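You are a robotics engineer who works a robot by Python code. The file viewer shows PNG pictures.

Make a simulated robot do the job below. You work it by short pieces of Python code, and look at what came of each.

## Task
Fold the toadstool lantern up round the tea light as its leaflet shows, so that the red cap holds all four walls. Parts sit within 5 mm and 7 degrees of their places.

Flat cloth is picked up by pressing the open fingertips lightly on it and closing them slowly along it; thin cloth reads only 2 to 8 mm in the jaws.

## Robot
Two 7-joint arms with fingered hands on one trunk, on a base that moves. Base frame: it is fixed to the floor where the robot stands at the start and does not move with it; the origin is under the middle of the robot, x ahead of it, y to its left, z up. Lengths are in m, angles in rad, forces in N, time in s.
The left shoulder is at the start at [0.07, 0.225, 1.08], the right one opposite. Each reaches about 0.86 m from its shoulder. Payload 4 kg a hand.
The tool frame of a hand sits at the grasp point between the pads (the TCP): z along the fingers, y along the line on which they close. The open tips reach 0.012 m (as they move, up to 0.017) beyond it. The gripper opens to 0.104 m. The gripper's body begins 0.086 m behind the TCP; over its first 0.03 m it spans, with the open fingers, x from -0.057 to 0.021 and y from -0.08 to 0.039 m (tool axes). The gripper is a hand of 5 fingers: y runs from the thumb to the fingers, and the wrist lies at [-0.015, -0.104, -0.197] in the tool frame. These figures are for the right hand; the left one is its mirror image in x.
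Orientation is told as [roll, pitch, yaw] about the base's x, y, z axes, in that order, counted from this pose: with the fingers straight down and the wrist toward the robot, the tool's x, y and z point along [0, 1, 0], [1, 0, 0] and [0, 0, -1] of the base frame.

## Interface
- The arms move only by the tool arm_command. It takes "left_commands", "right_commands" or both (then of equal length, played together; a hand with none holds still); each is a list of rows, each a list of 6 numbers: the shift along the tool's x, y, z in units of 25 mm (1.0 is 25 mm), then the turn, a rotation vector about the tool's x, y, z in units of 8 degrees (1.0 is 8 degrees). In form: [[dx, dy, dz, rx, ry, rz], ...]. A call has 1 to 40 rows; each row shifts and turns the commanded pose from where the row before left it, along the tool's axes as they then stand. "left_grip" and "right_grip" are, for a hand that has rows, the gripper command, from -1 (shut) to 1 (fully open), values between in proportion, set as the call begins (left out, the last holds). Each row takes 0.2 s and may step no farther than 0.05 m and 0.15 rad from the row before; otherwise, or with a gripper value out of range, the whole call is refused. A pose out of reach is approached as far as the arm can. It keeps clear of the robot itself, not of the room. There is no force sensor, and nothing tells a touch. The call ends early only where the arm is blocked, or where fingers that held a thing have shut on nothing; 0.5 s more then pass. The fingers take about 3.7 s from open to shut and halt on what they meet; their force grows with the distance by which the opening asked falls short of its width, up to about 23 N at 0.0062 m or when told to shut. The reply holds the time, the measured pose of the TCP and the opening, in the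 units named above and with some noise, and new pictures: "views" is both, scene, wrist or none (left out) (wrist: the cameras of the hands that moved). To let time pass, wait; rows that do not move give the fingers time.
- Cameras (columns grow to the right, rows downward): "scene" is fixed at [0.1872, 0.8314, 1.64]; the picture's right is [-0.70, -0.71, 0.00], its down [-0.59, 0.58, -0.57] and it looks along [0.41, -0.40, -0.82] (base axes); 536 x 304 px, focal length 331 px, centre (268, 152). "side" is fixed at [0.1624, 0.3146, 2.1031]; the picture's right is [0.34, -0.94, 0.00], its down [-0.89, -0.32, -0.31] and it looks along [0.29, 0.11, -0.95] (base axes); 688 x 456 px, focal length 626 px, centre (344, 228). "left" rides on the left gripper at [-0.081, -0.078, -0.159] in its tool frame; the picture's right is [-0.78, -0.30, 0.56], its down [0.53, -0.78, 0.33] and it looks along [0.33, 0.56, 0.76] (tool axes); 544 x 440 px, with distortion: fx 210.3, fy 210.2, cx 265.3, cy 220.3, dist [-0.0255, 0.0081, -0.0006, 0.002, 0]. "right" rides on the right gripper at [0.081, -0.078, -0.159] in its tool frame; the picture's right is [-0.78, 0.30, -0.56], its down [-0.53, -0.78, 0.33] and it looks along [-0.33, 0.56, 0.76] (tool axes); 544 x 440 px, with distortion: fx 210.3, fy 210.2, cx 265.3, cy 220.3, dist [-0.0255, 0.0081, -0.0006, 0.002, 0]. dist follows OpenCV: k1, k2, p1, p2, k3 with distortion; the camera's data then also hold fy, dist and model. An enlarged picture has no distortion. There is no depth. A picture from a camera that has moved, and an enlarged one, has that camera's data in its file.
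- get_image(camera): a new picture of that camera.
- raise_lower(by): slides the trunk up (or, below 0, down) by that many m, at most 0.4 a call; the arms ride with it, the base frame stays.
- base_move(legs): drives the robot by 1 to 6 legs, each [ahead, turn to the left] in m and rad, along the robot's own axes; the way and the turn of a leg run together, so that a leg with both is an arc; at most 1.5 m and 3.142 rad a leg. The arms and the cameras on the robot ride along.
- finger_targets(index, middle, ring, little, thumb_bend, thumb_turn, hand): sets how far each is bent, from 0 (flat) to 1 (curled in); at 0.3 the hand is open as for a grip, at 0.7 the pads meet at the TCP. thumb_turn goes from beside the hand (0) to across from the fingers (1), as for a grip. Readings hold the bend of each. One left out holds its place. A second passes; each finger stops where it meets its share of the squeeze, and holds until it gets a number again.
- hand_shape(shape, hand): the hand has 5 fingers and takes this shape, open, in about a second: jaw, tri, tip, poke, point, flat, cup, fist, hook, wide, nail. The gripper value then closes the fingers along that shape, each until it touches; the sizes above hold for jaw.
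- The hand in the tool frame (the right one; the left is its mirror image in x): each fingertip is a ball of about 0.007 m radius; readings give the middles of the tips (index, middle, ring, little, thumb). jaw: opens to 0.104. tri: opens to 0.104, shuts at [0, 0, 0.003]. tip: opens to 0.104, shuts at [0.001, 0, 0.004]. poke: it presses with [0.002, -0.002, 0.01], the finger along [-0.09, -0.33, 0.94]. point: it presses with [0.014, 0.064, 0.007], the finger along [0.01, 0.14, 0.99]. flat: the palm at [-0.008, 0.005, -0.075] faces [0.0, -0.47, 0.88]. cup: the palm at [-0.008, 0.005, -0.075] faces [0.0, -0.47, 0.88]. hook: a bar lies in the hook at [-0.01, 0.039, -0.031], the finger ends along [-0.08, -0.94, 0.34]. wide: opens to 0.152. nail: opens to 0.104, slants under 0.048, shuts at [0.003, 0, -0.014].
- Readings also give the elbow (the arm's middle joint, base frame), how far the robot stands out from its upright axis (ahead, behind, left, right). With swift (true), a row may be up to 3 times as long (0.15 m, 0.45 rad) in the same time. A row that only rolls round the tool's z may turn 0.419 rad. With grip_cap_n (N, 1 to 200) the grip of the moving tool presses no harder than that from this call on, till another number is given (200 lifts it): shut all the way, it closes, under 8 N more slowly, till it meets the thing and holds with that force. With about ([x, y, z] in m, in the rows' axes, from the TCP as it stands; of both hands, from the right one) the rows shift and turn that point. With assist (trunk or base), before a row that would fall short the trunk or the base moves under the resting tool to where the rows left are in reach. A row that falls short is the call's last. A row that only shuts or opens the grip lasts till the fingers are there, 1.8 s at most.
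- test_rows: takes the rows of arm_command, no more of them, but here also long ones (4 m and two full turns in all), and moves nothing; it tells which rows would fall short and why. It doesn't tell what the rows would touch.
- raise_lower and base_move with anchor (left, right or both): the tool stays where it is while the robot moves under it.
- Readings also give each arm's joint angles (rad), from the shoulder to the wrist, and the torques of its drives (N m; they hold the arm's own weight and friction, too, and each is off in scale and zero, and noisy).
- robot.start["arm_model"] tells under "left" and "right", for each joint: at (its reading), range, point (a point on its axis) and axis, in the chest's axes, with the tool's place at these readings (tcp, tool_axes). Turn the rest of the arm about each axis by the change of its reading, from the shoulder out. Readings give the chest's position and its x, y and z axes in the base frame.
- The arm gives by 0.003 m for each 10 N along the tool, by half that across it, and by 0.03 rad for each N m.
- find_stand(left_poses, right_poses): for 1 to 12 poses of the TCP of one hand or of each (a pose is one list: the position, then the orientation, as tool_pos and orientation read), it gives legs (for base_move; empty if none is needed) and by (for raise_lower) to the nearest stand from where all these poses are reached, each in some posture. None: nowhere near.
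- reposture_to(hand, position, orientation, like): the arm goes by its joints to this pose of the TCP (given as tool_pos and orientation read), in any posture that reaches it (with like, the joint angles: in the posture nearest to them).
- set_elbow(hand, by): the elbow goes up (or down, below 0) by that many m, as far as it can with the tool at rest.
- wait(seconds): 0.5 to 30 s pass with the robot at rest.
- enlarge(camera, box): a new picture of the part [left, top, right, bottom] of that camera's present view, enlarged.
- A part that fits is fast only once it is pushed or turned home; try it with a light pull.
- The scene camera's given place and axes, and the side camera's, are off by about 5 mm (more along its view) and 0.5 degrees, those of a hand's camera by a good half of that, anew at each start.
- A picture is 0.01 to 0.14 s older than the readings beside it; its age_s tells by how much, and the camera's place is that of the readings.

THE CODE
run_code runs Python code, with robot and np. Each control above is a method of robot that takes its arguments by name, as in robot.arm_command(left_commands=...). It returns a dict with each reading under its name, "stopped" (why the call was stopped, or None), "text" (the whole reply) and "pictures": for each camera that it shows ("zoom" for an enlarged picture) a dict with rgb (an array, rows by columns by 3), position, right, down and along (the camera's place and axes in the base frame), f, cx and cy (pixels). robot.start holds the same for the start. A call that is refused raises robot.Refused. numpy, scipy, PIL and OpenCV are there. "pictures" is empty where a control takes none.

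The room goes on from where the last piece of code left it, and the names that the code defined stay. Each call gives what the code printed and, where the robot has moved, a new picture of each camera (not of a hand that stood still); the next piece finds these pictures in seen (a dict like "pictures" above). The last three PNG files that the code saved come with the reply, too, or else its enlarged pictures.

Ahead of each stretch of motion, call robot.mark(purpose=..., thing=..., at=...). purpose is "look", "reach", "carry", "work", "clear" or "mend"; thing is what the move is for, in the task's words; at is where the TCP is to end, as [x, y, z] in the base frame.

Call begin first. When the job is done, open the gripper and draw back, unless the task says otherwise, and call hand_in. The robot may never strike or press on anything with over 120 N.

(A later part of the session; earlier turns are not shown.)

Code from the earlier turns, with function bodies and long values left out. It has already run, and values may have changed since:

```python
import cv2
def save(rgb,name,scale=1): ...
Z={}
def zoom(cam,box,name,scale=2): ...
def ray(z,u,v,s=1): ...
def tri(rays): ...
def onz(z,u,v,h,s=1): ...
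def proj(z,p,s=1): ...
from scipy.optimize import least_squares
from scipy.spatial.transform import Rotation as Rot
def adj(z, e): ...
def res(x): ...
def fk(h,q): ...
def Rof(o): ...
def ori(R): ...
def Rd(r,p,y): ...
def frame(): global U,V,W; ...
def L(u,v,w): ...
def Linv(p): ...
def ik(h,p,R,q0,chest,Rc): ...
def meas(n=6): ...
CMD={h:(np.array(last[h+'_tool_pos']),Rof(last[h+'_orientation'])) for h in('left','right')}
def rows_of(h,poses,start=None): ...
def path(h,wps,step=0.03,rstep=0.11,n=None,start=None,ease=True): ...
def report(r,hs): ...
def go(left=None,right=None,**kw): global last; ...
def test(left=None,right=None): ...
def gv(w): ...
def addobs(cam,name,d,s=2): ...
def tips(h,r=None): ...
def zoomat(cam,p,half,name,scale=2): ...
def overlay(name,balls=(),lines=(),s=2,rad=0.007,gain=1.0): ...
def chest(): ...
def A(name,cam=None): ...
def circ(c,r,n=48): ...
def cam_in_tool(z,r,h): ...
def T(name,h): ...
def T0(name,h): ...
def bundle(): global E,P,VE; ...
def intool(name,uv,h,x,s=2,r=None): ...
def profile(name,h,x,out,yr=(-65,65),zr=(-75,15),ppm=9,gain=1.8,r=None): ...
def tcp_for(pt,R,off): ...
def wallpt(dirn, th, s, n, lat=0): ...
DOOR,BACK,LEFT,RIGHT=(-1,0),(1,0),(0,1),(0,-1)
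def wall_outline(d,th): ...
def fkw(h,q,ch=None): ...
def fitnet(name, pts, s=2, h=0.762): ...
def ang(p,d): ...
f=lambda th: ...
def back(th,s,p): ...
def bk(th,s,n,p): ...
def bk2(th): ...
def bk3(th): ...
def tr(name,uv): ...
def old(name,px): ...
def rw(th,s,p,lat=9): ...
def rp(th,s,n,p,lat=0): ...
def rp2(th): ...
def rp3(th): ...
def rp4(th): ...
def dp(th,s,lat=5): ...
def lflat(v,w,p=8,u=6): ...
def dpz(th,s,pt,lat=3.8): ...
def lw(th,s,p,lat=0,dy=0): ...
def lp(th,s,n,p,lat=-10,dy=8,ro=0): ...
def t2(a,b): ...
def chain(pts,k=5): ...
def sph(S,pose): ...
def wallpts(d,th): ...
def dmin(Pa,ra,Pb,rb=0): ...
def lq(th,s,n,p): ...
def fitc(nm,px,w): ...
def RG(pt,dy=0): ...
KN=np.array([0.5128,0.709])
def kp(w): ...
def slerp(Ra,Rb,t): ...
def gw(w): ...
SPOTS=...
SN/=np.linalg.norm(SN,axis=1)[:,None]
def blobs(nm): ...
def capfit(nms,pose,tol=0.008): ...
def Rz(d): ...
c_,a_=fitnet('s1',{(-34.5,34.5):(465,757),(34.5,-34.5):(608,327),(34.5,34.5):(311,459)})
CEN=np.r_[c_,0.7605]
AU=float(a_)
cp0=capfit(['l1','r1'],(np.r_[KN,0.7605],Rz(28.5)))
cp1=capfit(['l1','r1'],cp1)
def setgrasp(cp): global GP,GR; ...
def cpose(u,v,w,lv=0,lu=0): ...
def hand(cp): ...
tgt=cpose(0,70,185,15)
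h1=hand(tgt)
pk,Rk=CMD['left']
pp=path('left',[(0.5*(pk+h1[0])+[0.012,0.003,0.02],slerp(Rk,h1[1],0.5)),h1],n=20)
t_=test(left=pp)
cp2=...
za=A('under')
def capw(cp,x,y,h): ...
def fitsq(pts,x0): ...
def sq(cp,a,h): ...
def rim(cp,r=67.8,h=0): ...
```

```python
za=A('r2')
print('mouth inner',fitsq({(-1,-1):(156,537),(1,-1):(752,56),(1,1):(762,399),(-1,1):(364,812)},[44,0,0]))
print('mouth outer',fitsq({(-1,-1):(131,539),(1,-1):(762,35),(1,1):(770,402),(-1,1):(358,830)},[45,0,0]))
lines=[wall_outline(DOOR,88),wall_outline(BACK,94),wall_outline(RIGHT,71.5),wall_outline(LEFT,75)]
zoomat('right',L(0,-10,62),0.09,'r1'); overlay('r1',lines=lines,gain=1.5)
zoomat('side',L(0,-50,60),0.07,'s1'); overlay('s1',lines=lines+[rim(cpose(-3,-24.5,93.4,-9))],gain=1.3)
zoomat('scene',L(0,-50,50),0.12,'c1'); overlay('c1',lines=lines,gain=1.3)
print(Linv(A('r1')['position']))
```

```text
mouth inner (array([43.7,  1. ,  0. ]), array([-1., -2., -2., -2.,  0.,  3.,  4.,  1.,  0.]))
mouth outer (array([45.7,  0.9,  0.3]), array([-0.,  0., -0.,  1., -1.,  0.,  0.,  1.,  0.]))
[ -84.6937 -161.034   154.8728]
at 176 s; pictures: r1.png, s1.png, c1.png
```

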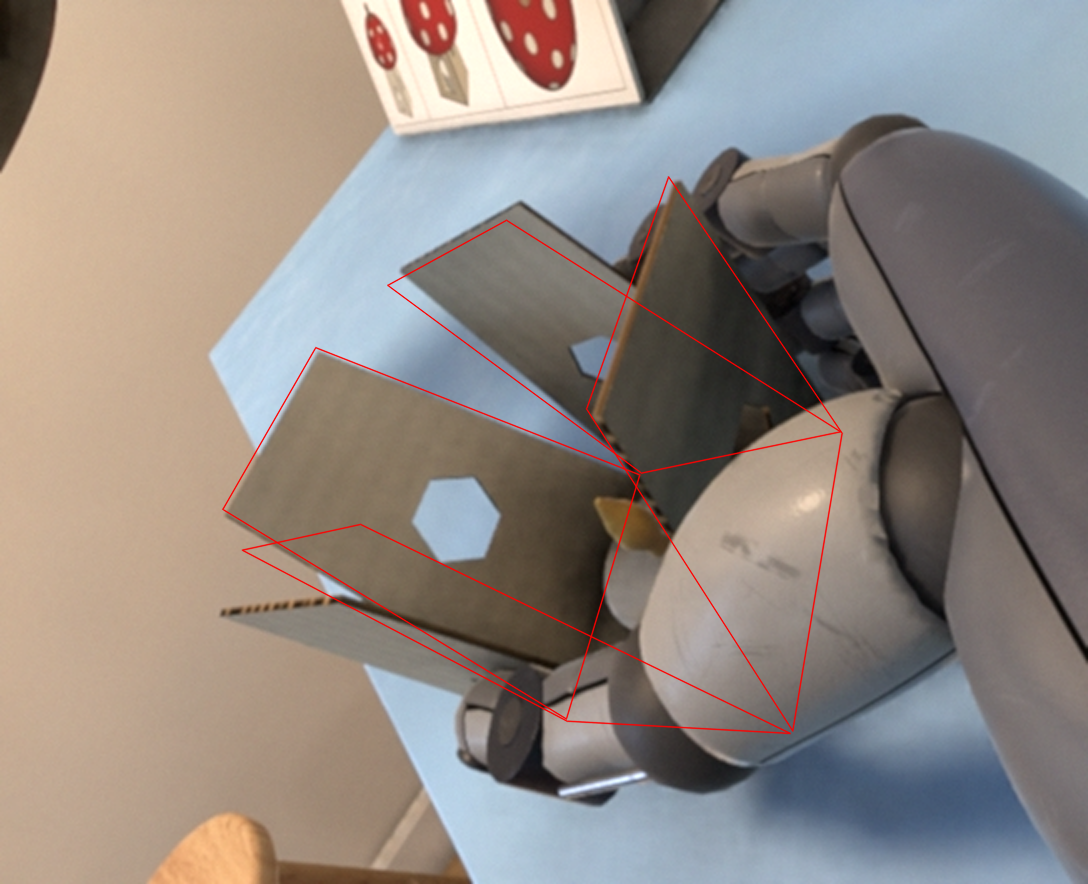

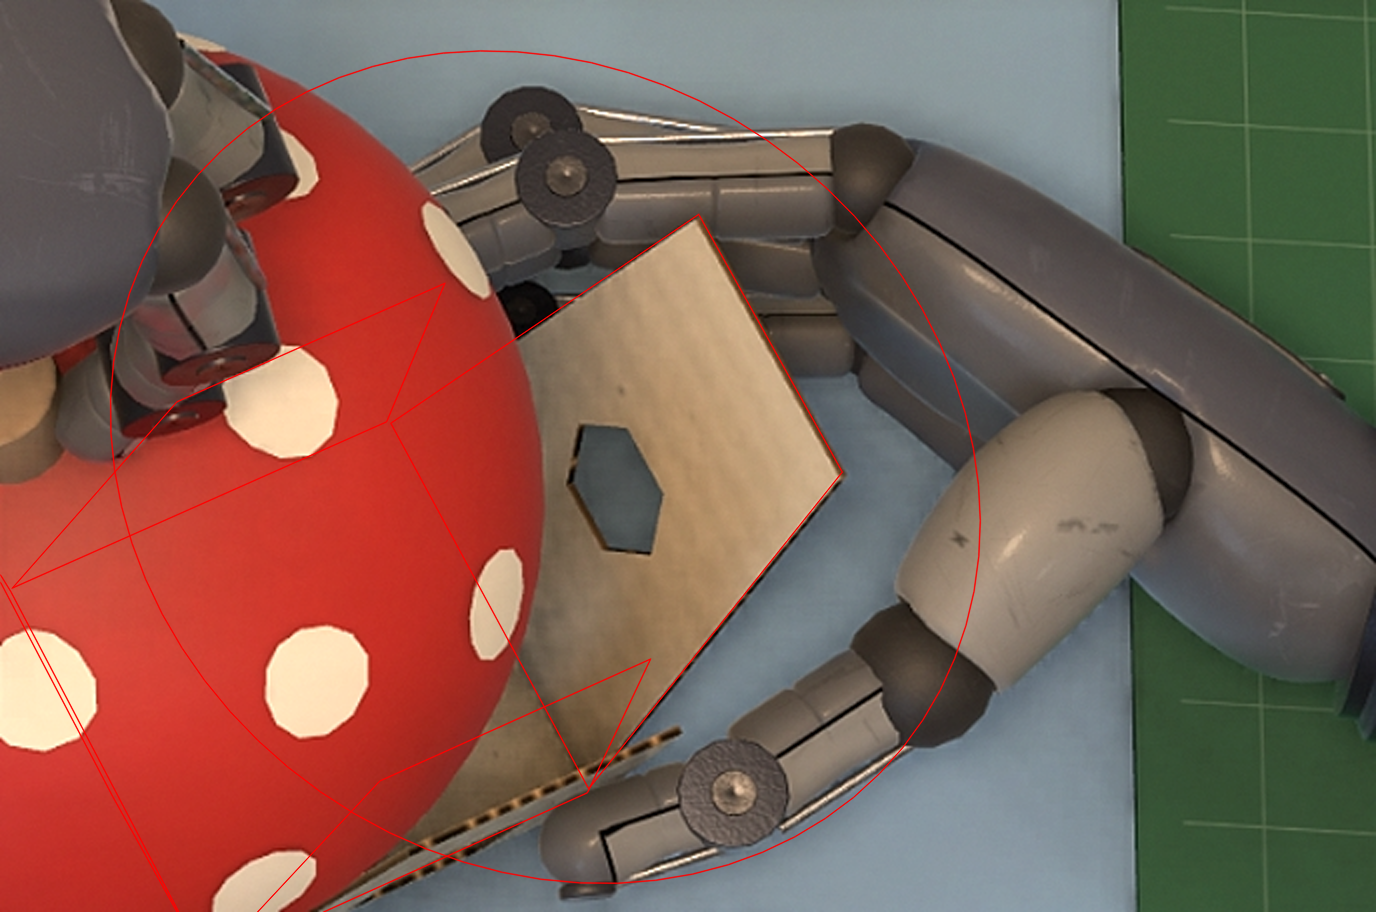

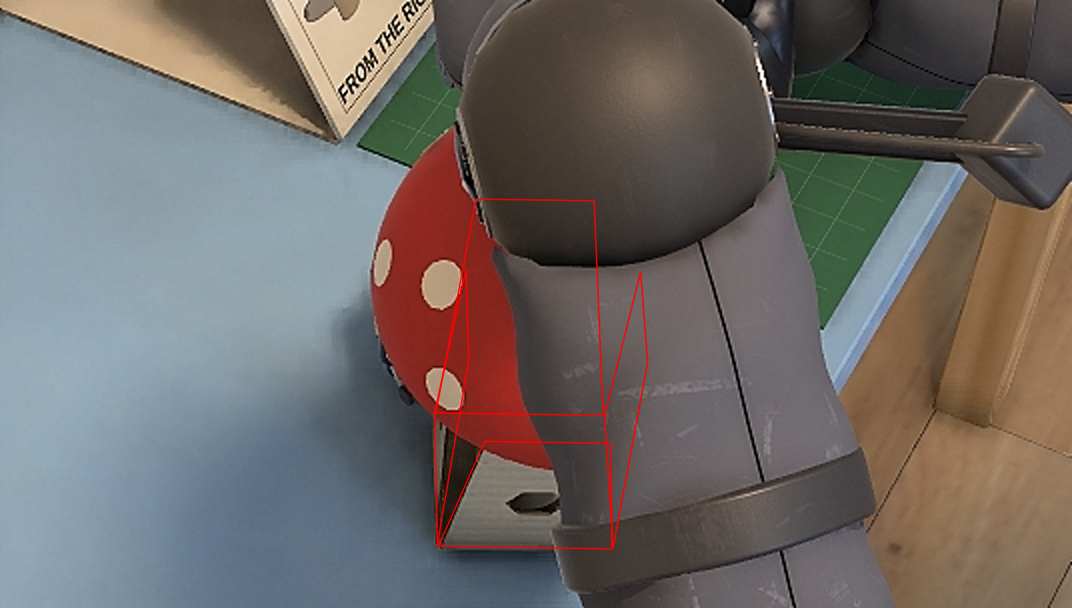

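```python
prc,Rrc=CMD['right']; piv=prc+Rrc@[0.003,0,0.005]; ax=Rrc[:,1]
for sg in (1,-1):
    Q=Rot.from_rotvec(ax*np.radians(3.5*sg)).as_matrix()
    if (Q@Rrc)[2,2]>Rrc[2,2]: break
pr2=(piv+Q@(prc-piv)+0.0035*ax,Q@Rrc); print(Linv(pr2[0]),np.degrees(np.arcsin(-pr2[1][2,2])))
robot.mark(purpose='work',thing='door and back walls, hold upright for the cap',at=[float(x) for x in pr2[0]])
go(right=path('right',[pr2],n=3),right_grip=gw(0.0725))
lines=[wall_outline(DOOR,88),wall_outline(BACK,91),wall_outline(RIGHT,71.5),wall_outline(LEFT,75)]
zoomat('right',L(0,-10,72),0.075,'r1'); overlay('r1',lines=lines,gain=1.5)
zoomat('side',L(-10,-30,60),0.07,'s1'); overlay('s1',lines=lines,gain=1.3)
zoomat('scene',L(0,30,30),0.06,'c1'); overlay('c1',lines=lines,gain=1.5)
```

```text
[ -0.427  -19.0159  53.6739] 5.499999999999981
t 177.3 stopped None
right pos [0.6454 0.2241 0.8138] ori [84.5  0.2 42.7] err mm [-1.8 -1.1 -0.4] rot err [-0.11  0.13 -0.03] w 0.0637
  q [0.382, 0.134, -0.251, 1.105, 1.758, -1.129, -0.148] tq [13.79, -2.32, 1.65, 4.96, 0.56, 0.19, -0.03] elbow [0.4406, -0.1406, 0.8771]
  tips [[0.0064, 0.0394, 0.0038], [-0.0109, 0.0421, 0.0038], [-0.0275, 0.0443, 0.0002], [-0.0426, 0.0447, -0.0127], [-0.0005, -0.0369, 0.0023]] bend [0.45, 0.44, 0.42, 0.43, 0.47, 1.0]
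  index/thumb in lantern frame [ 37.1 -15.3  59.2] [-39.3 -15.2  52.7]
["right joints allow a turn about the tool's z of: [2.094, -0.698]"]
at 178 s; pictures: scene, right, side, r1.png, s1.png, c1.png
```

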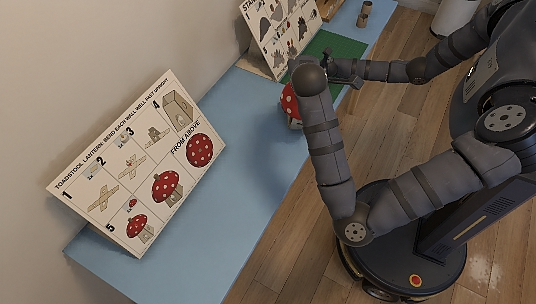

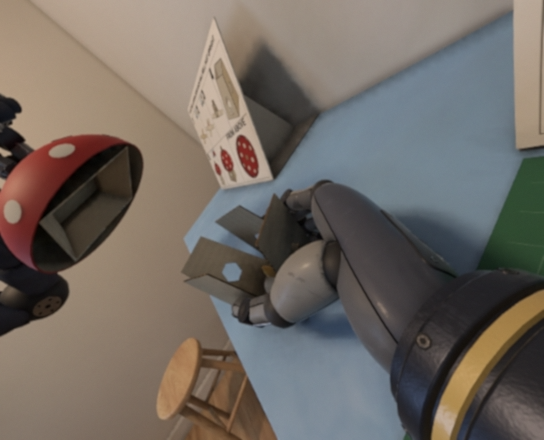

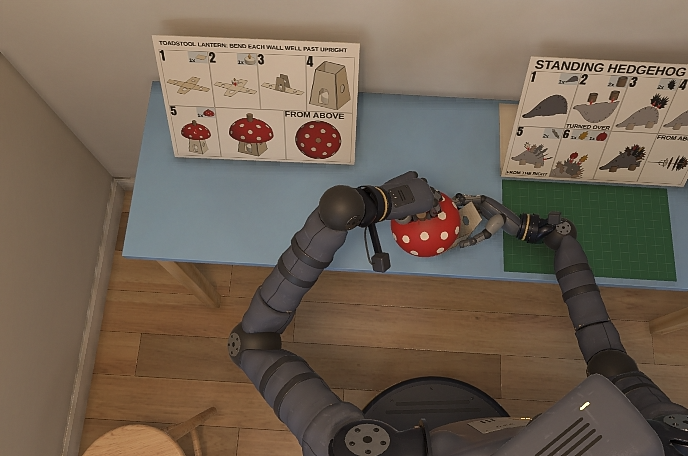

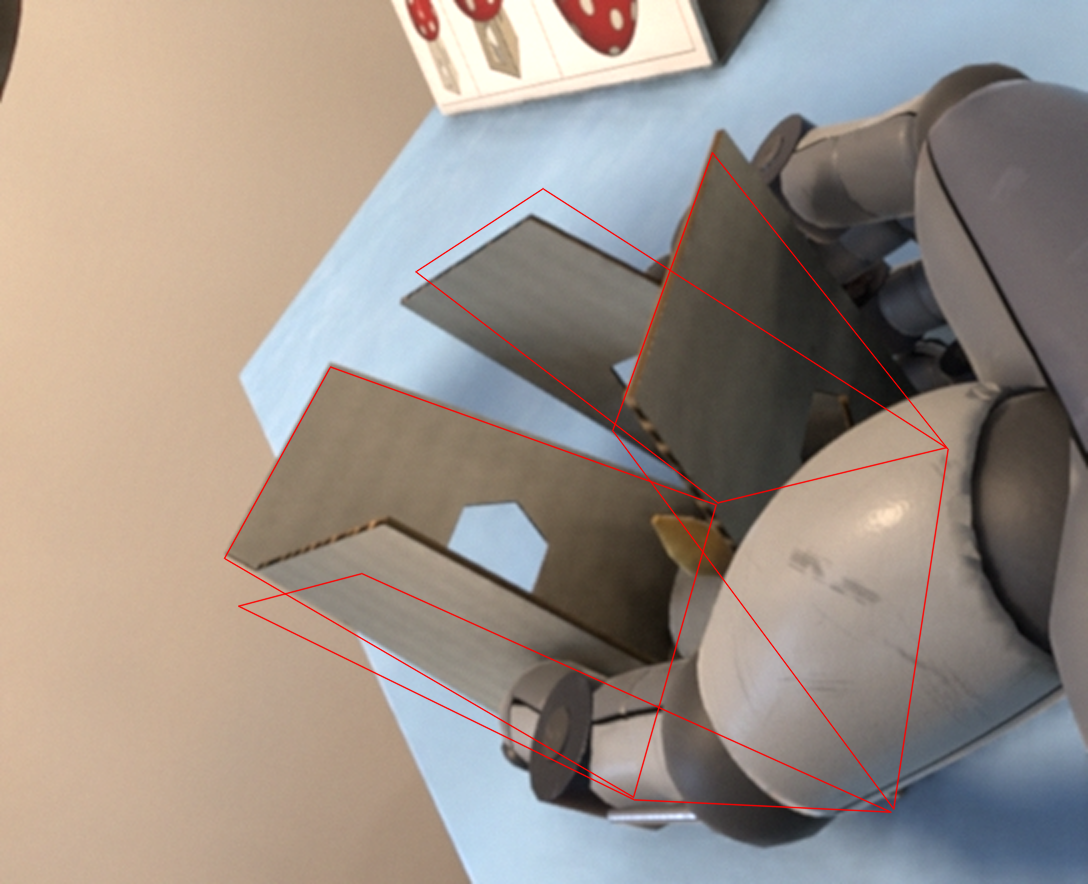

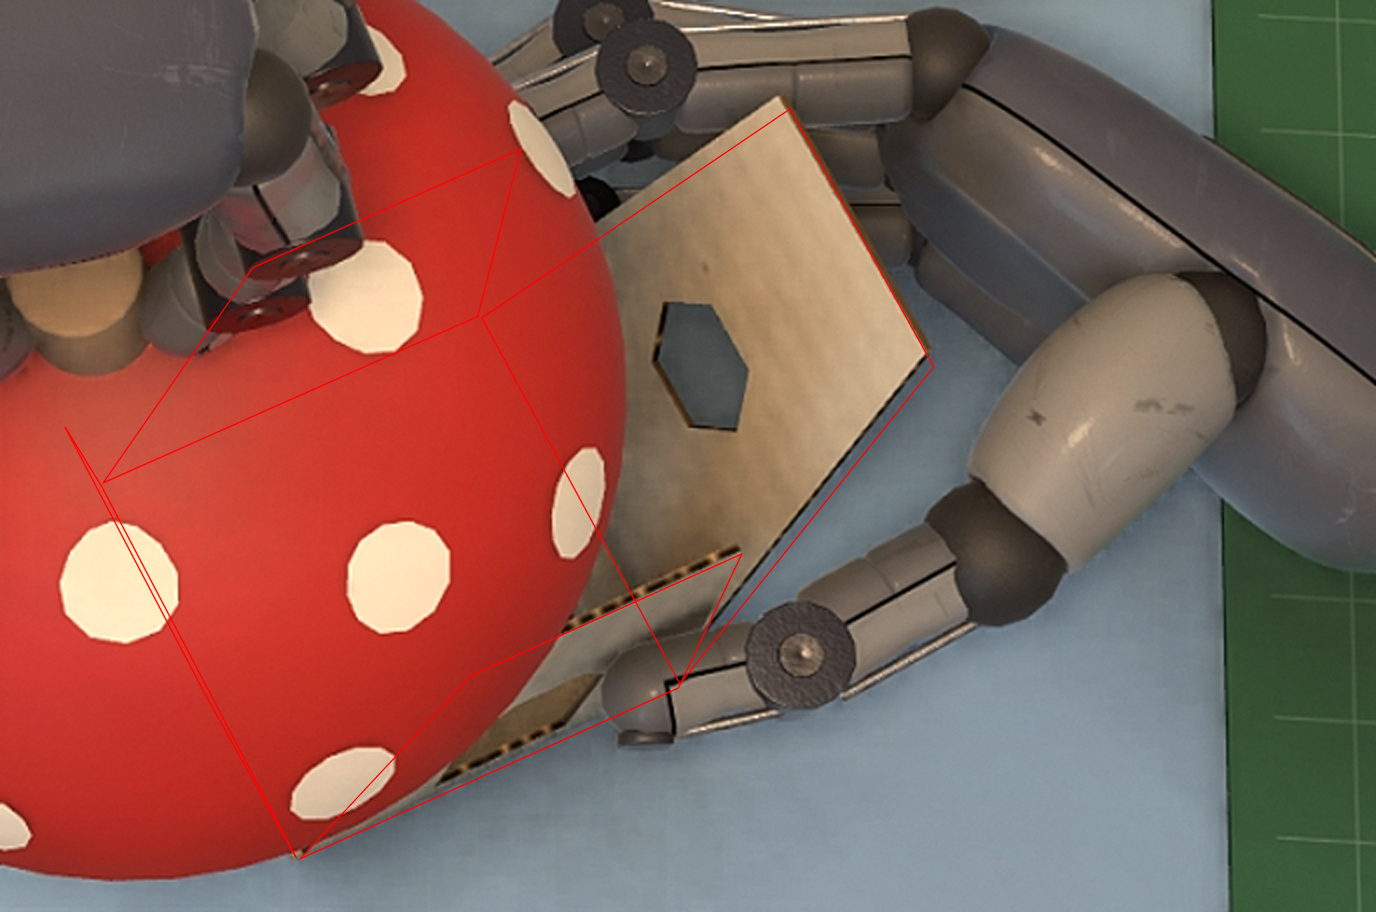

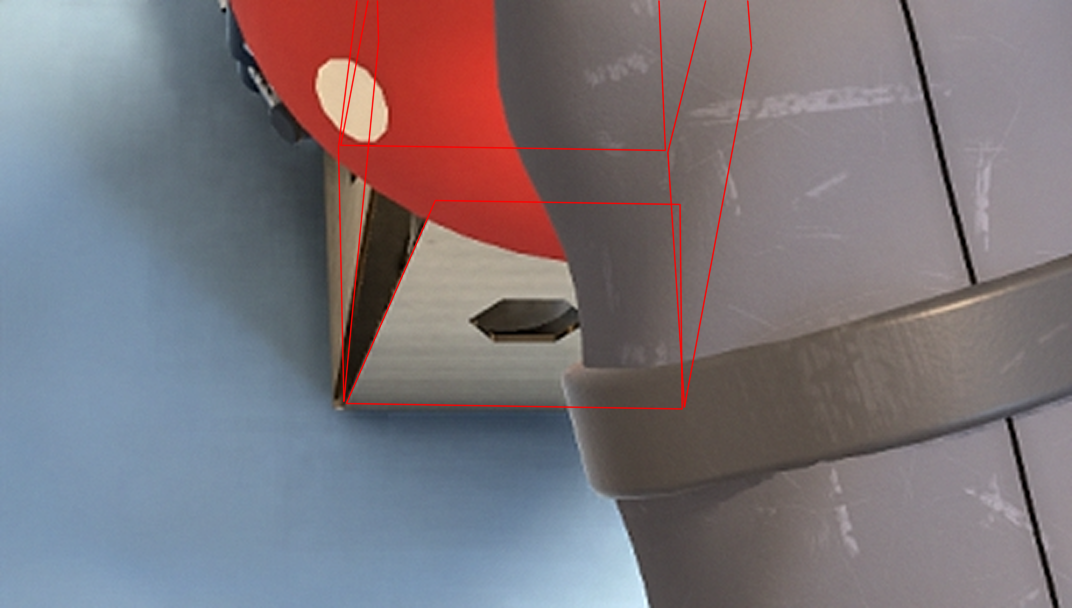

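```python
import time
time.sleep(1.5)
cams_=[robot.get_image(camera='right')['pictures']['right'] for _ in range(4)]
print([Linv(np.array(c['position'])).round(1) for c in cams_])
zoomat('right',L(0,-10,72),0.075,'r1'); overlay('r1',gain=1.5)
zoomat('side',L(-10,-30,60),0.07,'s1'); overlay('s1',gain=1.3)
zoomat('left',L(-34,34,5),0.03,'l2'); overlay('l2',lines=lines,gain=1.5)
```

```text
[array([ -83.6, -167. ,  150.6]), array([ -83.6, -167. ,  150.6]), array([ -83.6, -167. ,  150.6]), array([ -83.6, -167. ,  150.6])]
at 178 s; pictures: r1.png, s1.png, l2.png
```

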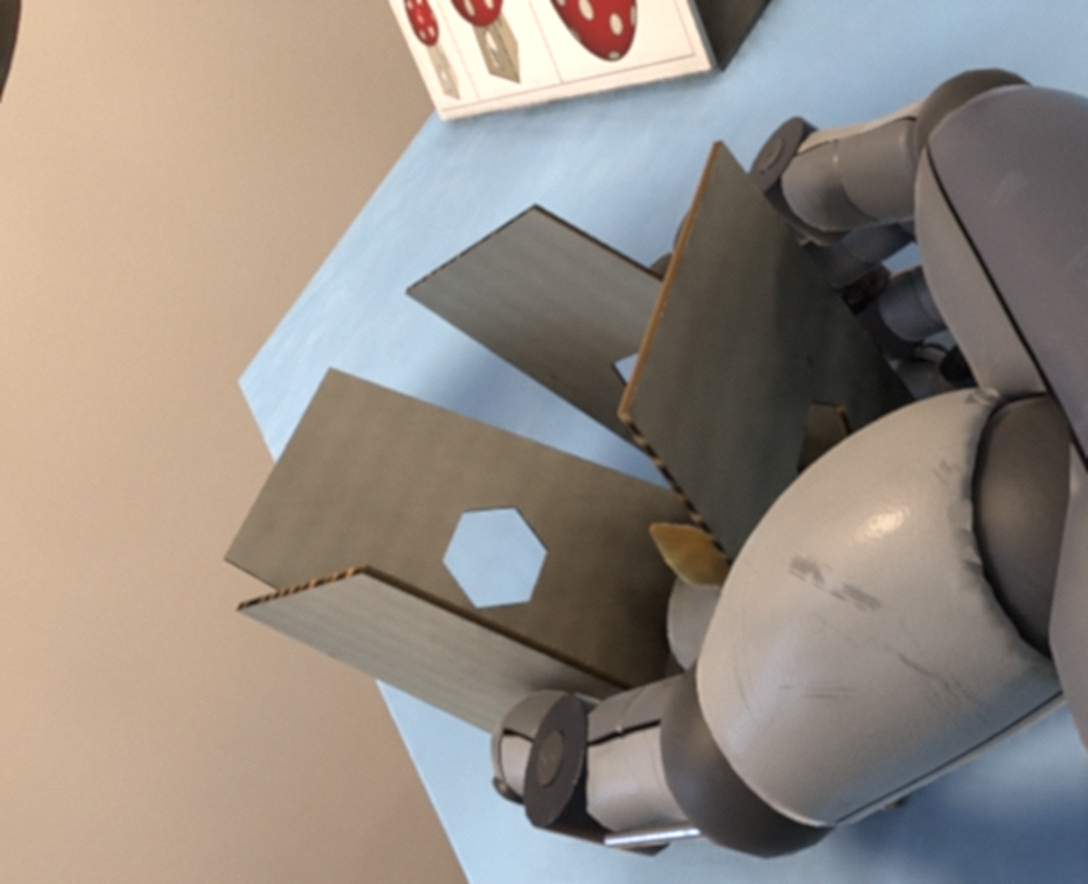

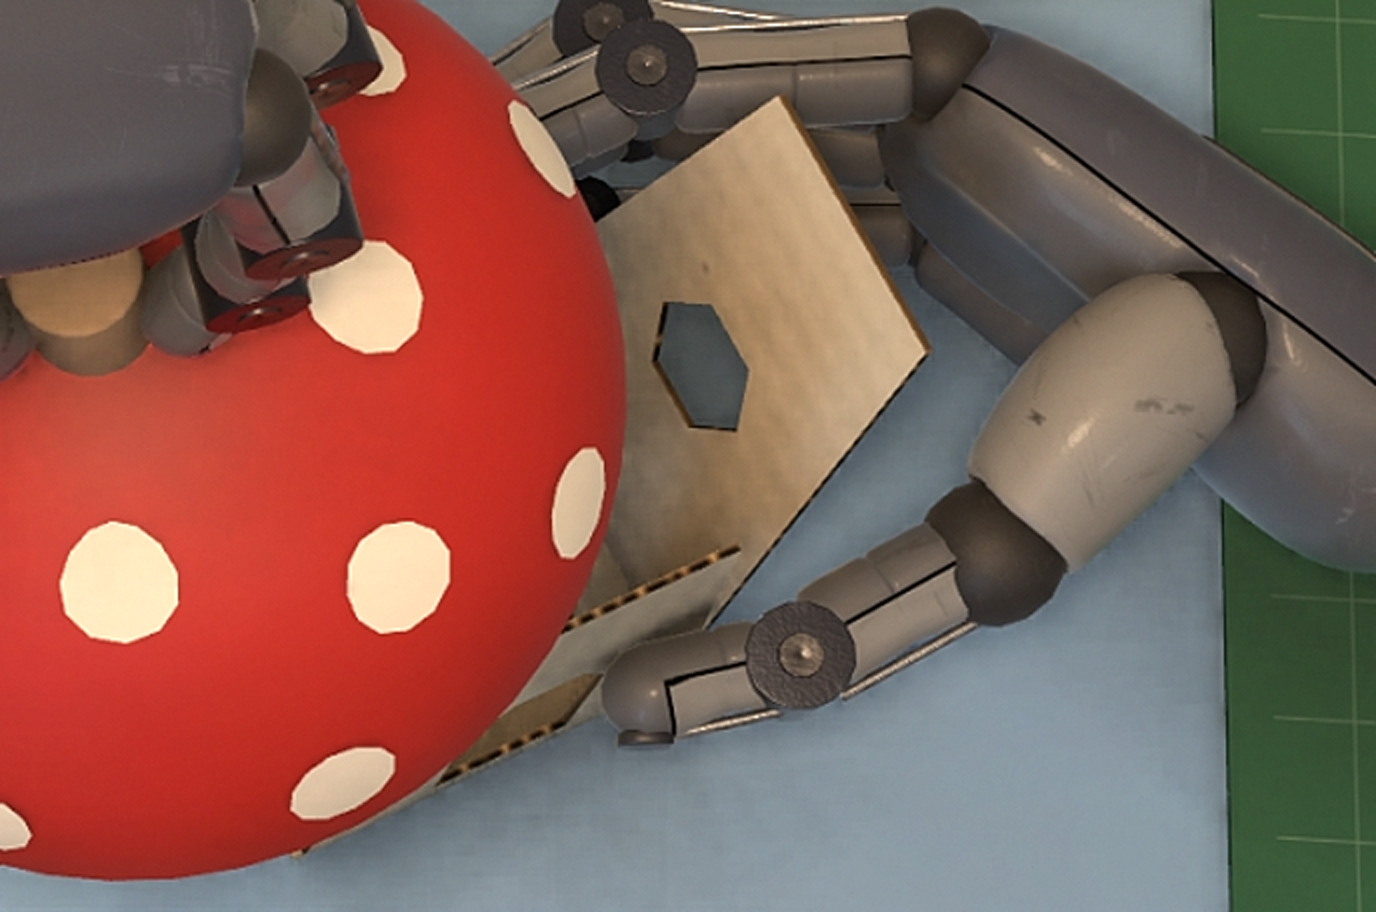

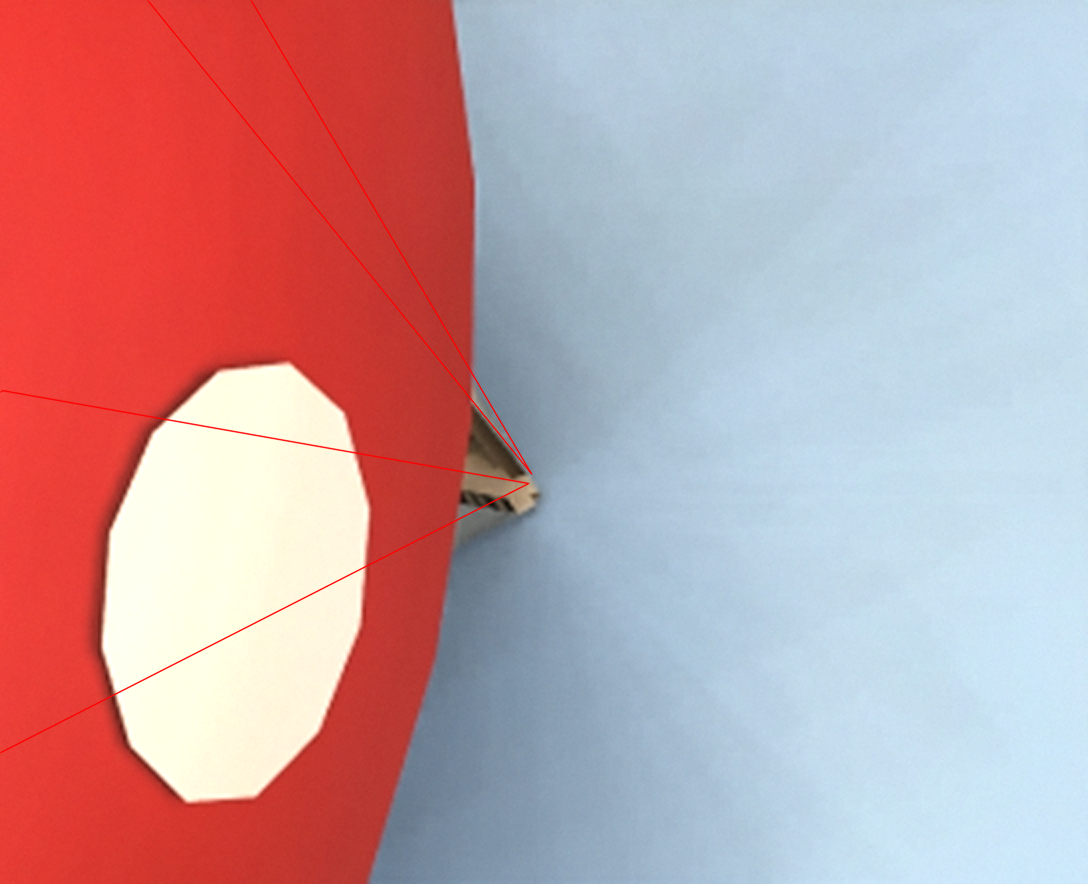

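```python
sv=(CEN.copy(),AU); CEN=np.array([0.6327,0.2361,0.7605]); AU=42.716; frame(); zoomat('side',L(0,-15,50),0.09,'s170'); CEN,AU=sv; frame()
WD={'D':DOOR,'B':BACK,'L':LEFT,'R':RIGHT}
def mpt(key,c,yaw,th,wl,tw,hw):
    if key[0]=='f': q=np.array([key[1]*hw,key[2]*hw,1.0])
    else:
        d=np.array(WD[key[0]],float); o=np.array(WD[key[1]],float); t=np.radians(th[key[0]]); q=np.r_[d*(hw+wl*np.cos(t))+o*tw,0.75+wl*np.sin(t)]
    q=Rz(yaw)@q; return L(q[0]+c[0],q[1]+c[1],q[2])
OB=[('r1','RB',(719,143)),('r1','RD',(623,415)),('r1','BR',(536,206)),('r1','BL',(409,290)),('r1','LB',(331,368)),('r1','LD',(225,557)),('r1','DL',(239,607)),('r1','DR',(362,571)),
    ('s1','RB',(782,97)),('s1','RD',(927,351)),('s1','DR',(738,548)),('s1',('f',-1,1),(297,853)),('c1',('f',1,1),(339,404))]
OB0=[('LB',(279,423)),('LD',(388,628)),(('f',-1,1),(465,757)),(('f',1,-1),(608,327)),(('f',1,1),(311,459)),('RB',(846,168)),('RD',(959,367))]
def shifted(za,d):
    z=dict(za); Q=Rot.from_rotvec(np.radians(d[3:])).as_matrix(); z['position']=np.array(za['position'])+np.array(d[:3])/1000
    for k in ('right','down','along'): z[k]=Q@np.array(za[k])
    return z
def res(x):
    th=dict(zip('DBLR',x[3:7])); r=[]
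    for n,k,px in OB:
        za=shifted(A(n),x[10:16]) if n=='r1' else A(n); p=mpt(k,x[:2],x[2],th,*x[7:10]); r+=list((np.array(proj(za,p,2))-px)*((p-za['position'])@za['along'])/za['f']*500)
    for k,px in OB0:
        za=A('s170'); p=mpt(k,x[16:18],x[18],th,*x[7:10]); r+=list((np.array(proj(za,p,2))-px)*((p-za['position'])@za['along'])/za['f']*500)
    return np.r_[r,x[10:13]*0.2,x[13:16]*1.2]
so=least_squares(res,np.r_[0,0,0,88,93,75,71.5,95.3,22.8,34.5,np.zeros(9)])
print('centre,yaw',so.x[:3].round(2),'D B L R',so.x[3:7].round(2),'WL,tw,hw',so.x[7:10].round(2),'cam',so.x[10:16].round(2),'old',so.x[16:].round(2)); print(so.fun.round(1))
FIT=so.x.copy(); th=dict(zip('DBLR',FIT[3:7]))
CEN=L(FIT[0],FIT[1],0); AU+=FIT[2]; frame(); WL,TW,HW=FIT[7:10]
for k in ('RD','LD','DR','BR'): print(k,Linv(mpt(k,(0,0),0,th,WL,TW,HW)).round(1))
RC=shifted(A('r1'),FIT[10:16])
```

```text
centre,yaw [ 1.55 -0.2   0.73] D B L R [87.52 94.27 74.44 71.43] WL,tw,hw [94.48 22.58 34.62] cam [-0.03  1.45 -1.5   0.06 -0.1   0.21] old [ 0.14 -0.05  0.36]
[-0.1  0.  -0.1 -0.1  0.1  0.1 -0.1 -0.1 -0.2  0.1  0.1  0.   0.  -0.   0.3 -0.  -0.1  0.2 -0.1  0.2  0.3  0.1  0.  -0.1 -0.3 -0.1 -0.  -0.1 -0.1 -0.2  0.2
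 -0.2 -0.3 -0.  -0.4  0.5  0.3  0.   0.3  0.  -0.   0.3 -0.3  0.1 -0.1  0.3]
RD [-22.6 -64.7  90.3]
LD [-22.6  60.   91.8]
DR [-38.7 -22.6  95.1]
BR [ 27.6 -22.6  95. ]
at 178 s; pictures: s170.png
```

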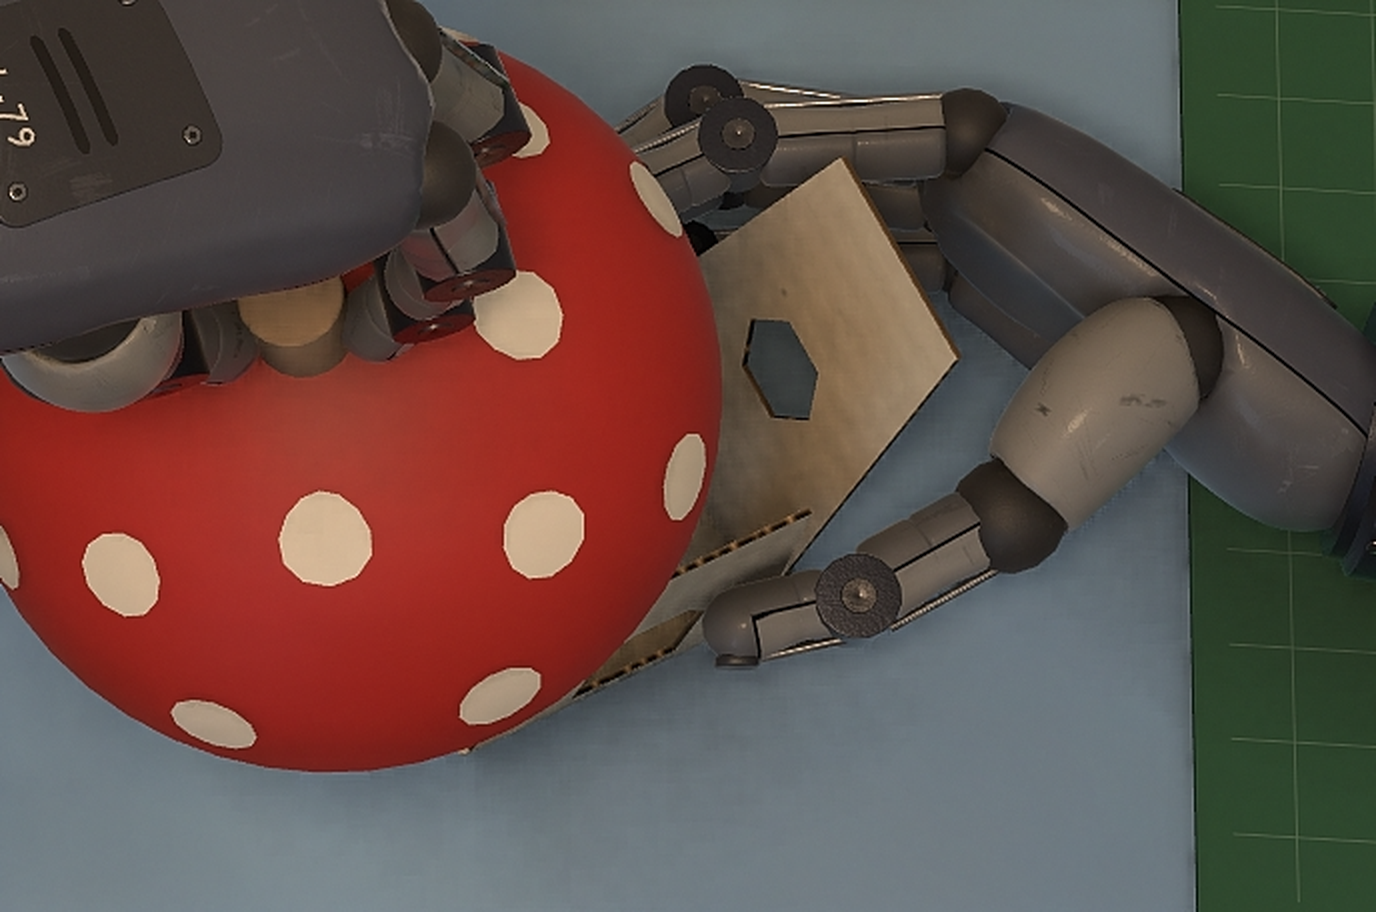

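```python
TH=dict(zip('DBLR',FIT[3:7])); RSH=FIT[10:16].copy(); A0=A
def A(name,cam=None):
    z=A0(name,cam); return shifted(z,RSH) if (cam or Z[name]['cam'])=='right' else z
def capgeo(cp,TH=None,pr=True):
    TH=TH or globals()['TH']; o={}
    for k,d in WD.items():
        o[k]=[]
        for lat in (-TW,TW):
            q=cp[1].T@(wallpt(d,TH[k],WL,0.75,lat)-cp[0])*1000; dep=q[2]-0.9; a=43.7-0.742*np.clip(dep,0,26); x,y=q[1],-q[0]
            o[k].append((round(float(dep),1),round(float(a-(x*d[0]+y*d[1])),1),round(float(a-abs(x*d[1]-y*d[0])),1)))
    if pr: print('  (depth, gap to own face, gap sideways):',o)
    return o
def look(cp,cams=('left','side','right')):
    nms=[]
    for c in cams: zoomat(c,cp[0]+[0,0,{'left':0.035,'right':-0.005}.get(c,0.01)],{'left':0.078,'right':0.105}.get(c,0.10),c[:2]+'K'); nms.append(c[:2]+'K')
    c1=capfit(['leK'],cp) if 'left' in cams else cp
    return capfit([n for n in nms if n!='leK'],c1)
cp2=look(cp2); setgrasp(cp2)
for a in ((-5.5,36,103,12),(-5.5,24,95,12),(-5.5,0,92,12),(-5.5,-13,91,12)): print(a); capgeo(cpose(*a))
pp=path('left',[hand(cpose(-5,42,116,13)),hand(cpose(-5.5,26,96,12))],n=9)
t_=test(left=pp)
if 'every row is in reach' in t_['text']:
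    robot.mark(purpose='carry',thing='red cap, over the wall tops',at=[float(x) for x in hand(cpose(-5.5,-13,91,12))[0]])
    go(left=pp); cp3=look(cpose(-5.5,26,96,12)); capgeo(cp3)
    overlay('riK',lines=[wall_outline(WD[k],TH[k]) for k in TH]+[sq(cp3,43.7,0.9)],gain=1.5)
```

```text
['leK'] 5 spots rms 0.12 rim centre [ -1.3  73.5 187.1] lean u,v [ 0.4 14.3] yaw rel -0.6
['siK', 'riK'] 7 spots rms 0.12 rim centre [ -0.9  72.9 185.4] lean u,v [ 0.5 14.5] yaw rel -0.3
(-5.5, 36, 103, 12)
  (depth, gap to own face, gap sideways): {'D': [(-11.4, 9.7, 32.2), (-20.8, 9.7, -12.0)], 'B': [(-20.9, 9.9, -11.9), (-11.5, 9.9, 32.2)], 'L': [(-7.0, 17.2, 15.6), (-7.0, 17.2, 26.6)], 'R': [(-34.6, -52.8, 26.6), (-34.6, -52.8, 15.6)]}
(-5.5, 24, 95, 12)
  (depth, gap to own face, gap sideways): {'D': [(-1.1, 9.7, 42.3), (-10.5, 9.7, -1.9)], 'B': [(-10.6, 9.9, -1.9), (-1.2, 9.9, 42.3)], 'L': [(3.4, 4.6, 13.1), (3.4, 4.6, 24.1)], 'R': [(-24.3, -42.7, 26.6), (-24.3, -42.7, 15.6)]}
(-5.5, 0, 92, 12)
  (depth, gap to own face, gap sideways): {'D': [(6.8, 4.7, 17.2), (-2.6, 9.7, 21.0)], 'B': [(-2.6, 9.9, 21.0), (6.7, 4.9, 17.2)], 'L': [(11.3, -24.1, 7.2), (11.3, -24.1, 18.2)], 'R': [(-16.4, -19.9, 26.6), (-16.4, -19.9, 15.6)]}
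(-5.5, -13, 91, 12)
  (depth, gap to own face, gap sideways): {'D': [(10.5, 1.9, 1.9), (1.1, 8.9, 32.6)], 'B': [(1.0, 9.1, 32.7), (10.4, 2.1, 2.0)], 'L': [(15.0, -39.4, 4.5), (15.0, -39.4, 15.5)], 'R': [(-12.7, -7.4, 26.6), (-12.7, -7.4, 15.6)]}
9 rows: every row is in reach
left fingertips at the last pose, as now bent (base frame): [[0.605, 0.249, 0.925], [0.617, 0.262, 0.926], [0.608, 0.294, 0.99], [0.616, 0.304, 0.995], [0.594, 0.274, 0.922]]
t 180.4 stopped None
left pos [0.6039 0.2645 0.9257] ori [  0.6 -12.8 -47.4] err mm [ 0.3  0.7 -0.8] rot err [-0.34 -0.19 -0.32] w 0.0116
  q [0.667, 0.513, -0.583, 1.883, 1.192, -1.285, -0.382] tq [14.61, 1.5, 3.8, 5.78, 0.14, 0.79, 0.01] elbow [0.2554, 0.4755, 0.9505]
  tips [[-0.0092, 0.0125, 0.0038], [0.0079, 0.0119, 0.0041], [0.0248, -0.0038, -0.0653], [0.0376, -0.0043, -0.0709], [-0.0008, -0.0138, 0.0023]] bend [0.66, 0.67, 1.0, 1.0, 0.65, 1.0]
  index/thumb in lantern frame [-14.6  27.  164.2] [ -5.1  52.6 159.9]
["left joints allow a turn about the tool's z of: [2.967, -1.745]"]
['leK'] 5 spots rms 0.11 rim centre [-6.2 25.5 96.9] lean u,v [ 0.5 11.3] yaw rel 0.8
['siK', 'riK'] 7 spots rms 0.16 rim centre [-6.7 26.  95.4] lean u,v [ 0.2 11.7] yaw rel 1.3
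  (depth, gap to own face, gap sideways): {'D': [(-2.0, 10.9, 41.1), (-11.2, 9.9, -3.1)], 'B': [(-11.1, 9.7, -4.5), (-1.9, 8.7, 39.7)], 'L': [(2.5, 7.7, 11.8), (2.4, 6.8, 26.8)], 'R': [(-24.8, -44.3, 26.0), (-24.7, -45.3, 16.3)]}
at 180 s; pictures: scene, left, side, leK.png, siK.png, riK.png
```

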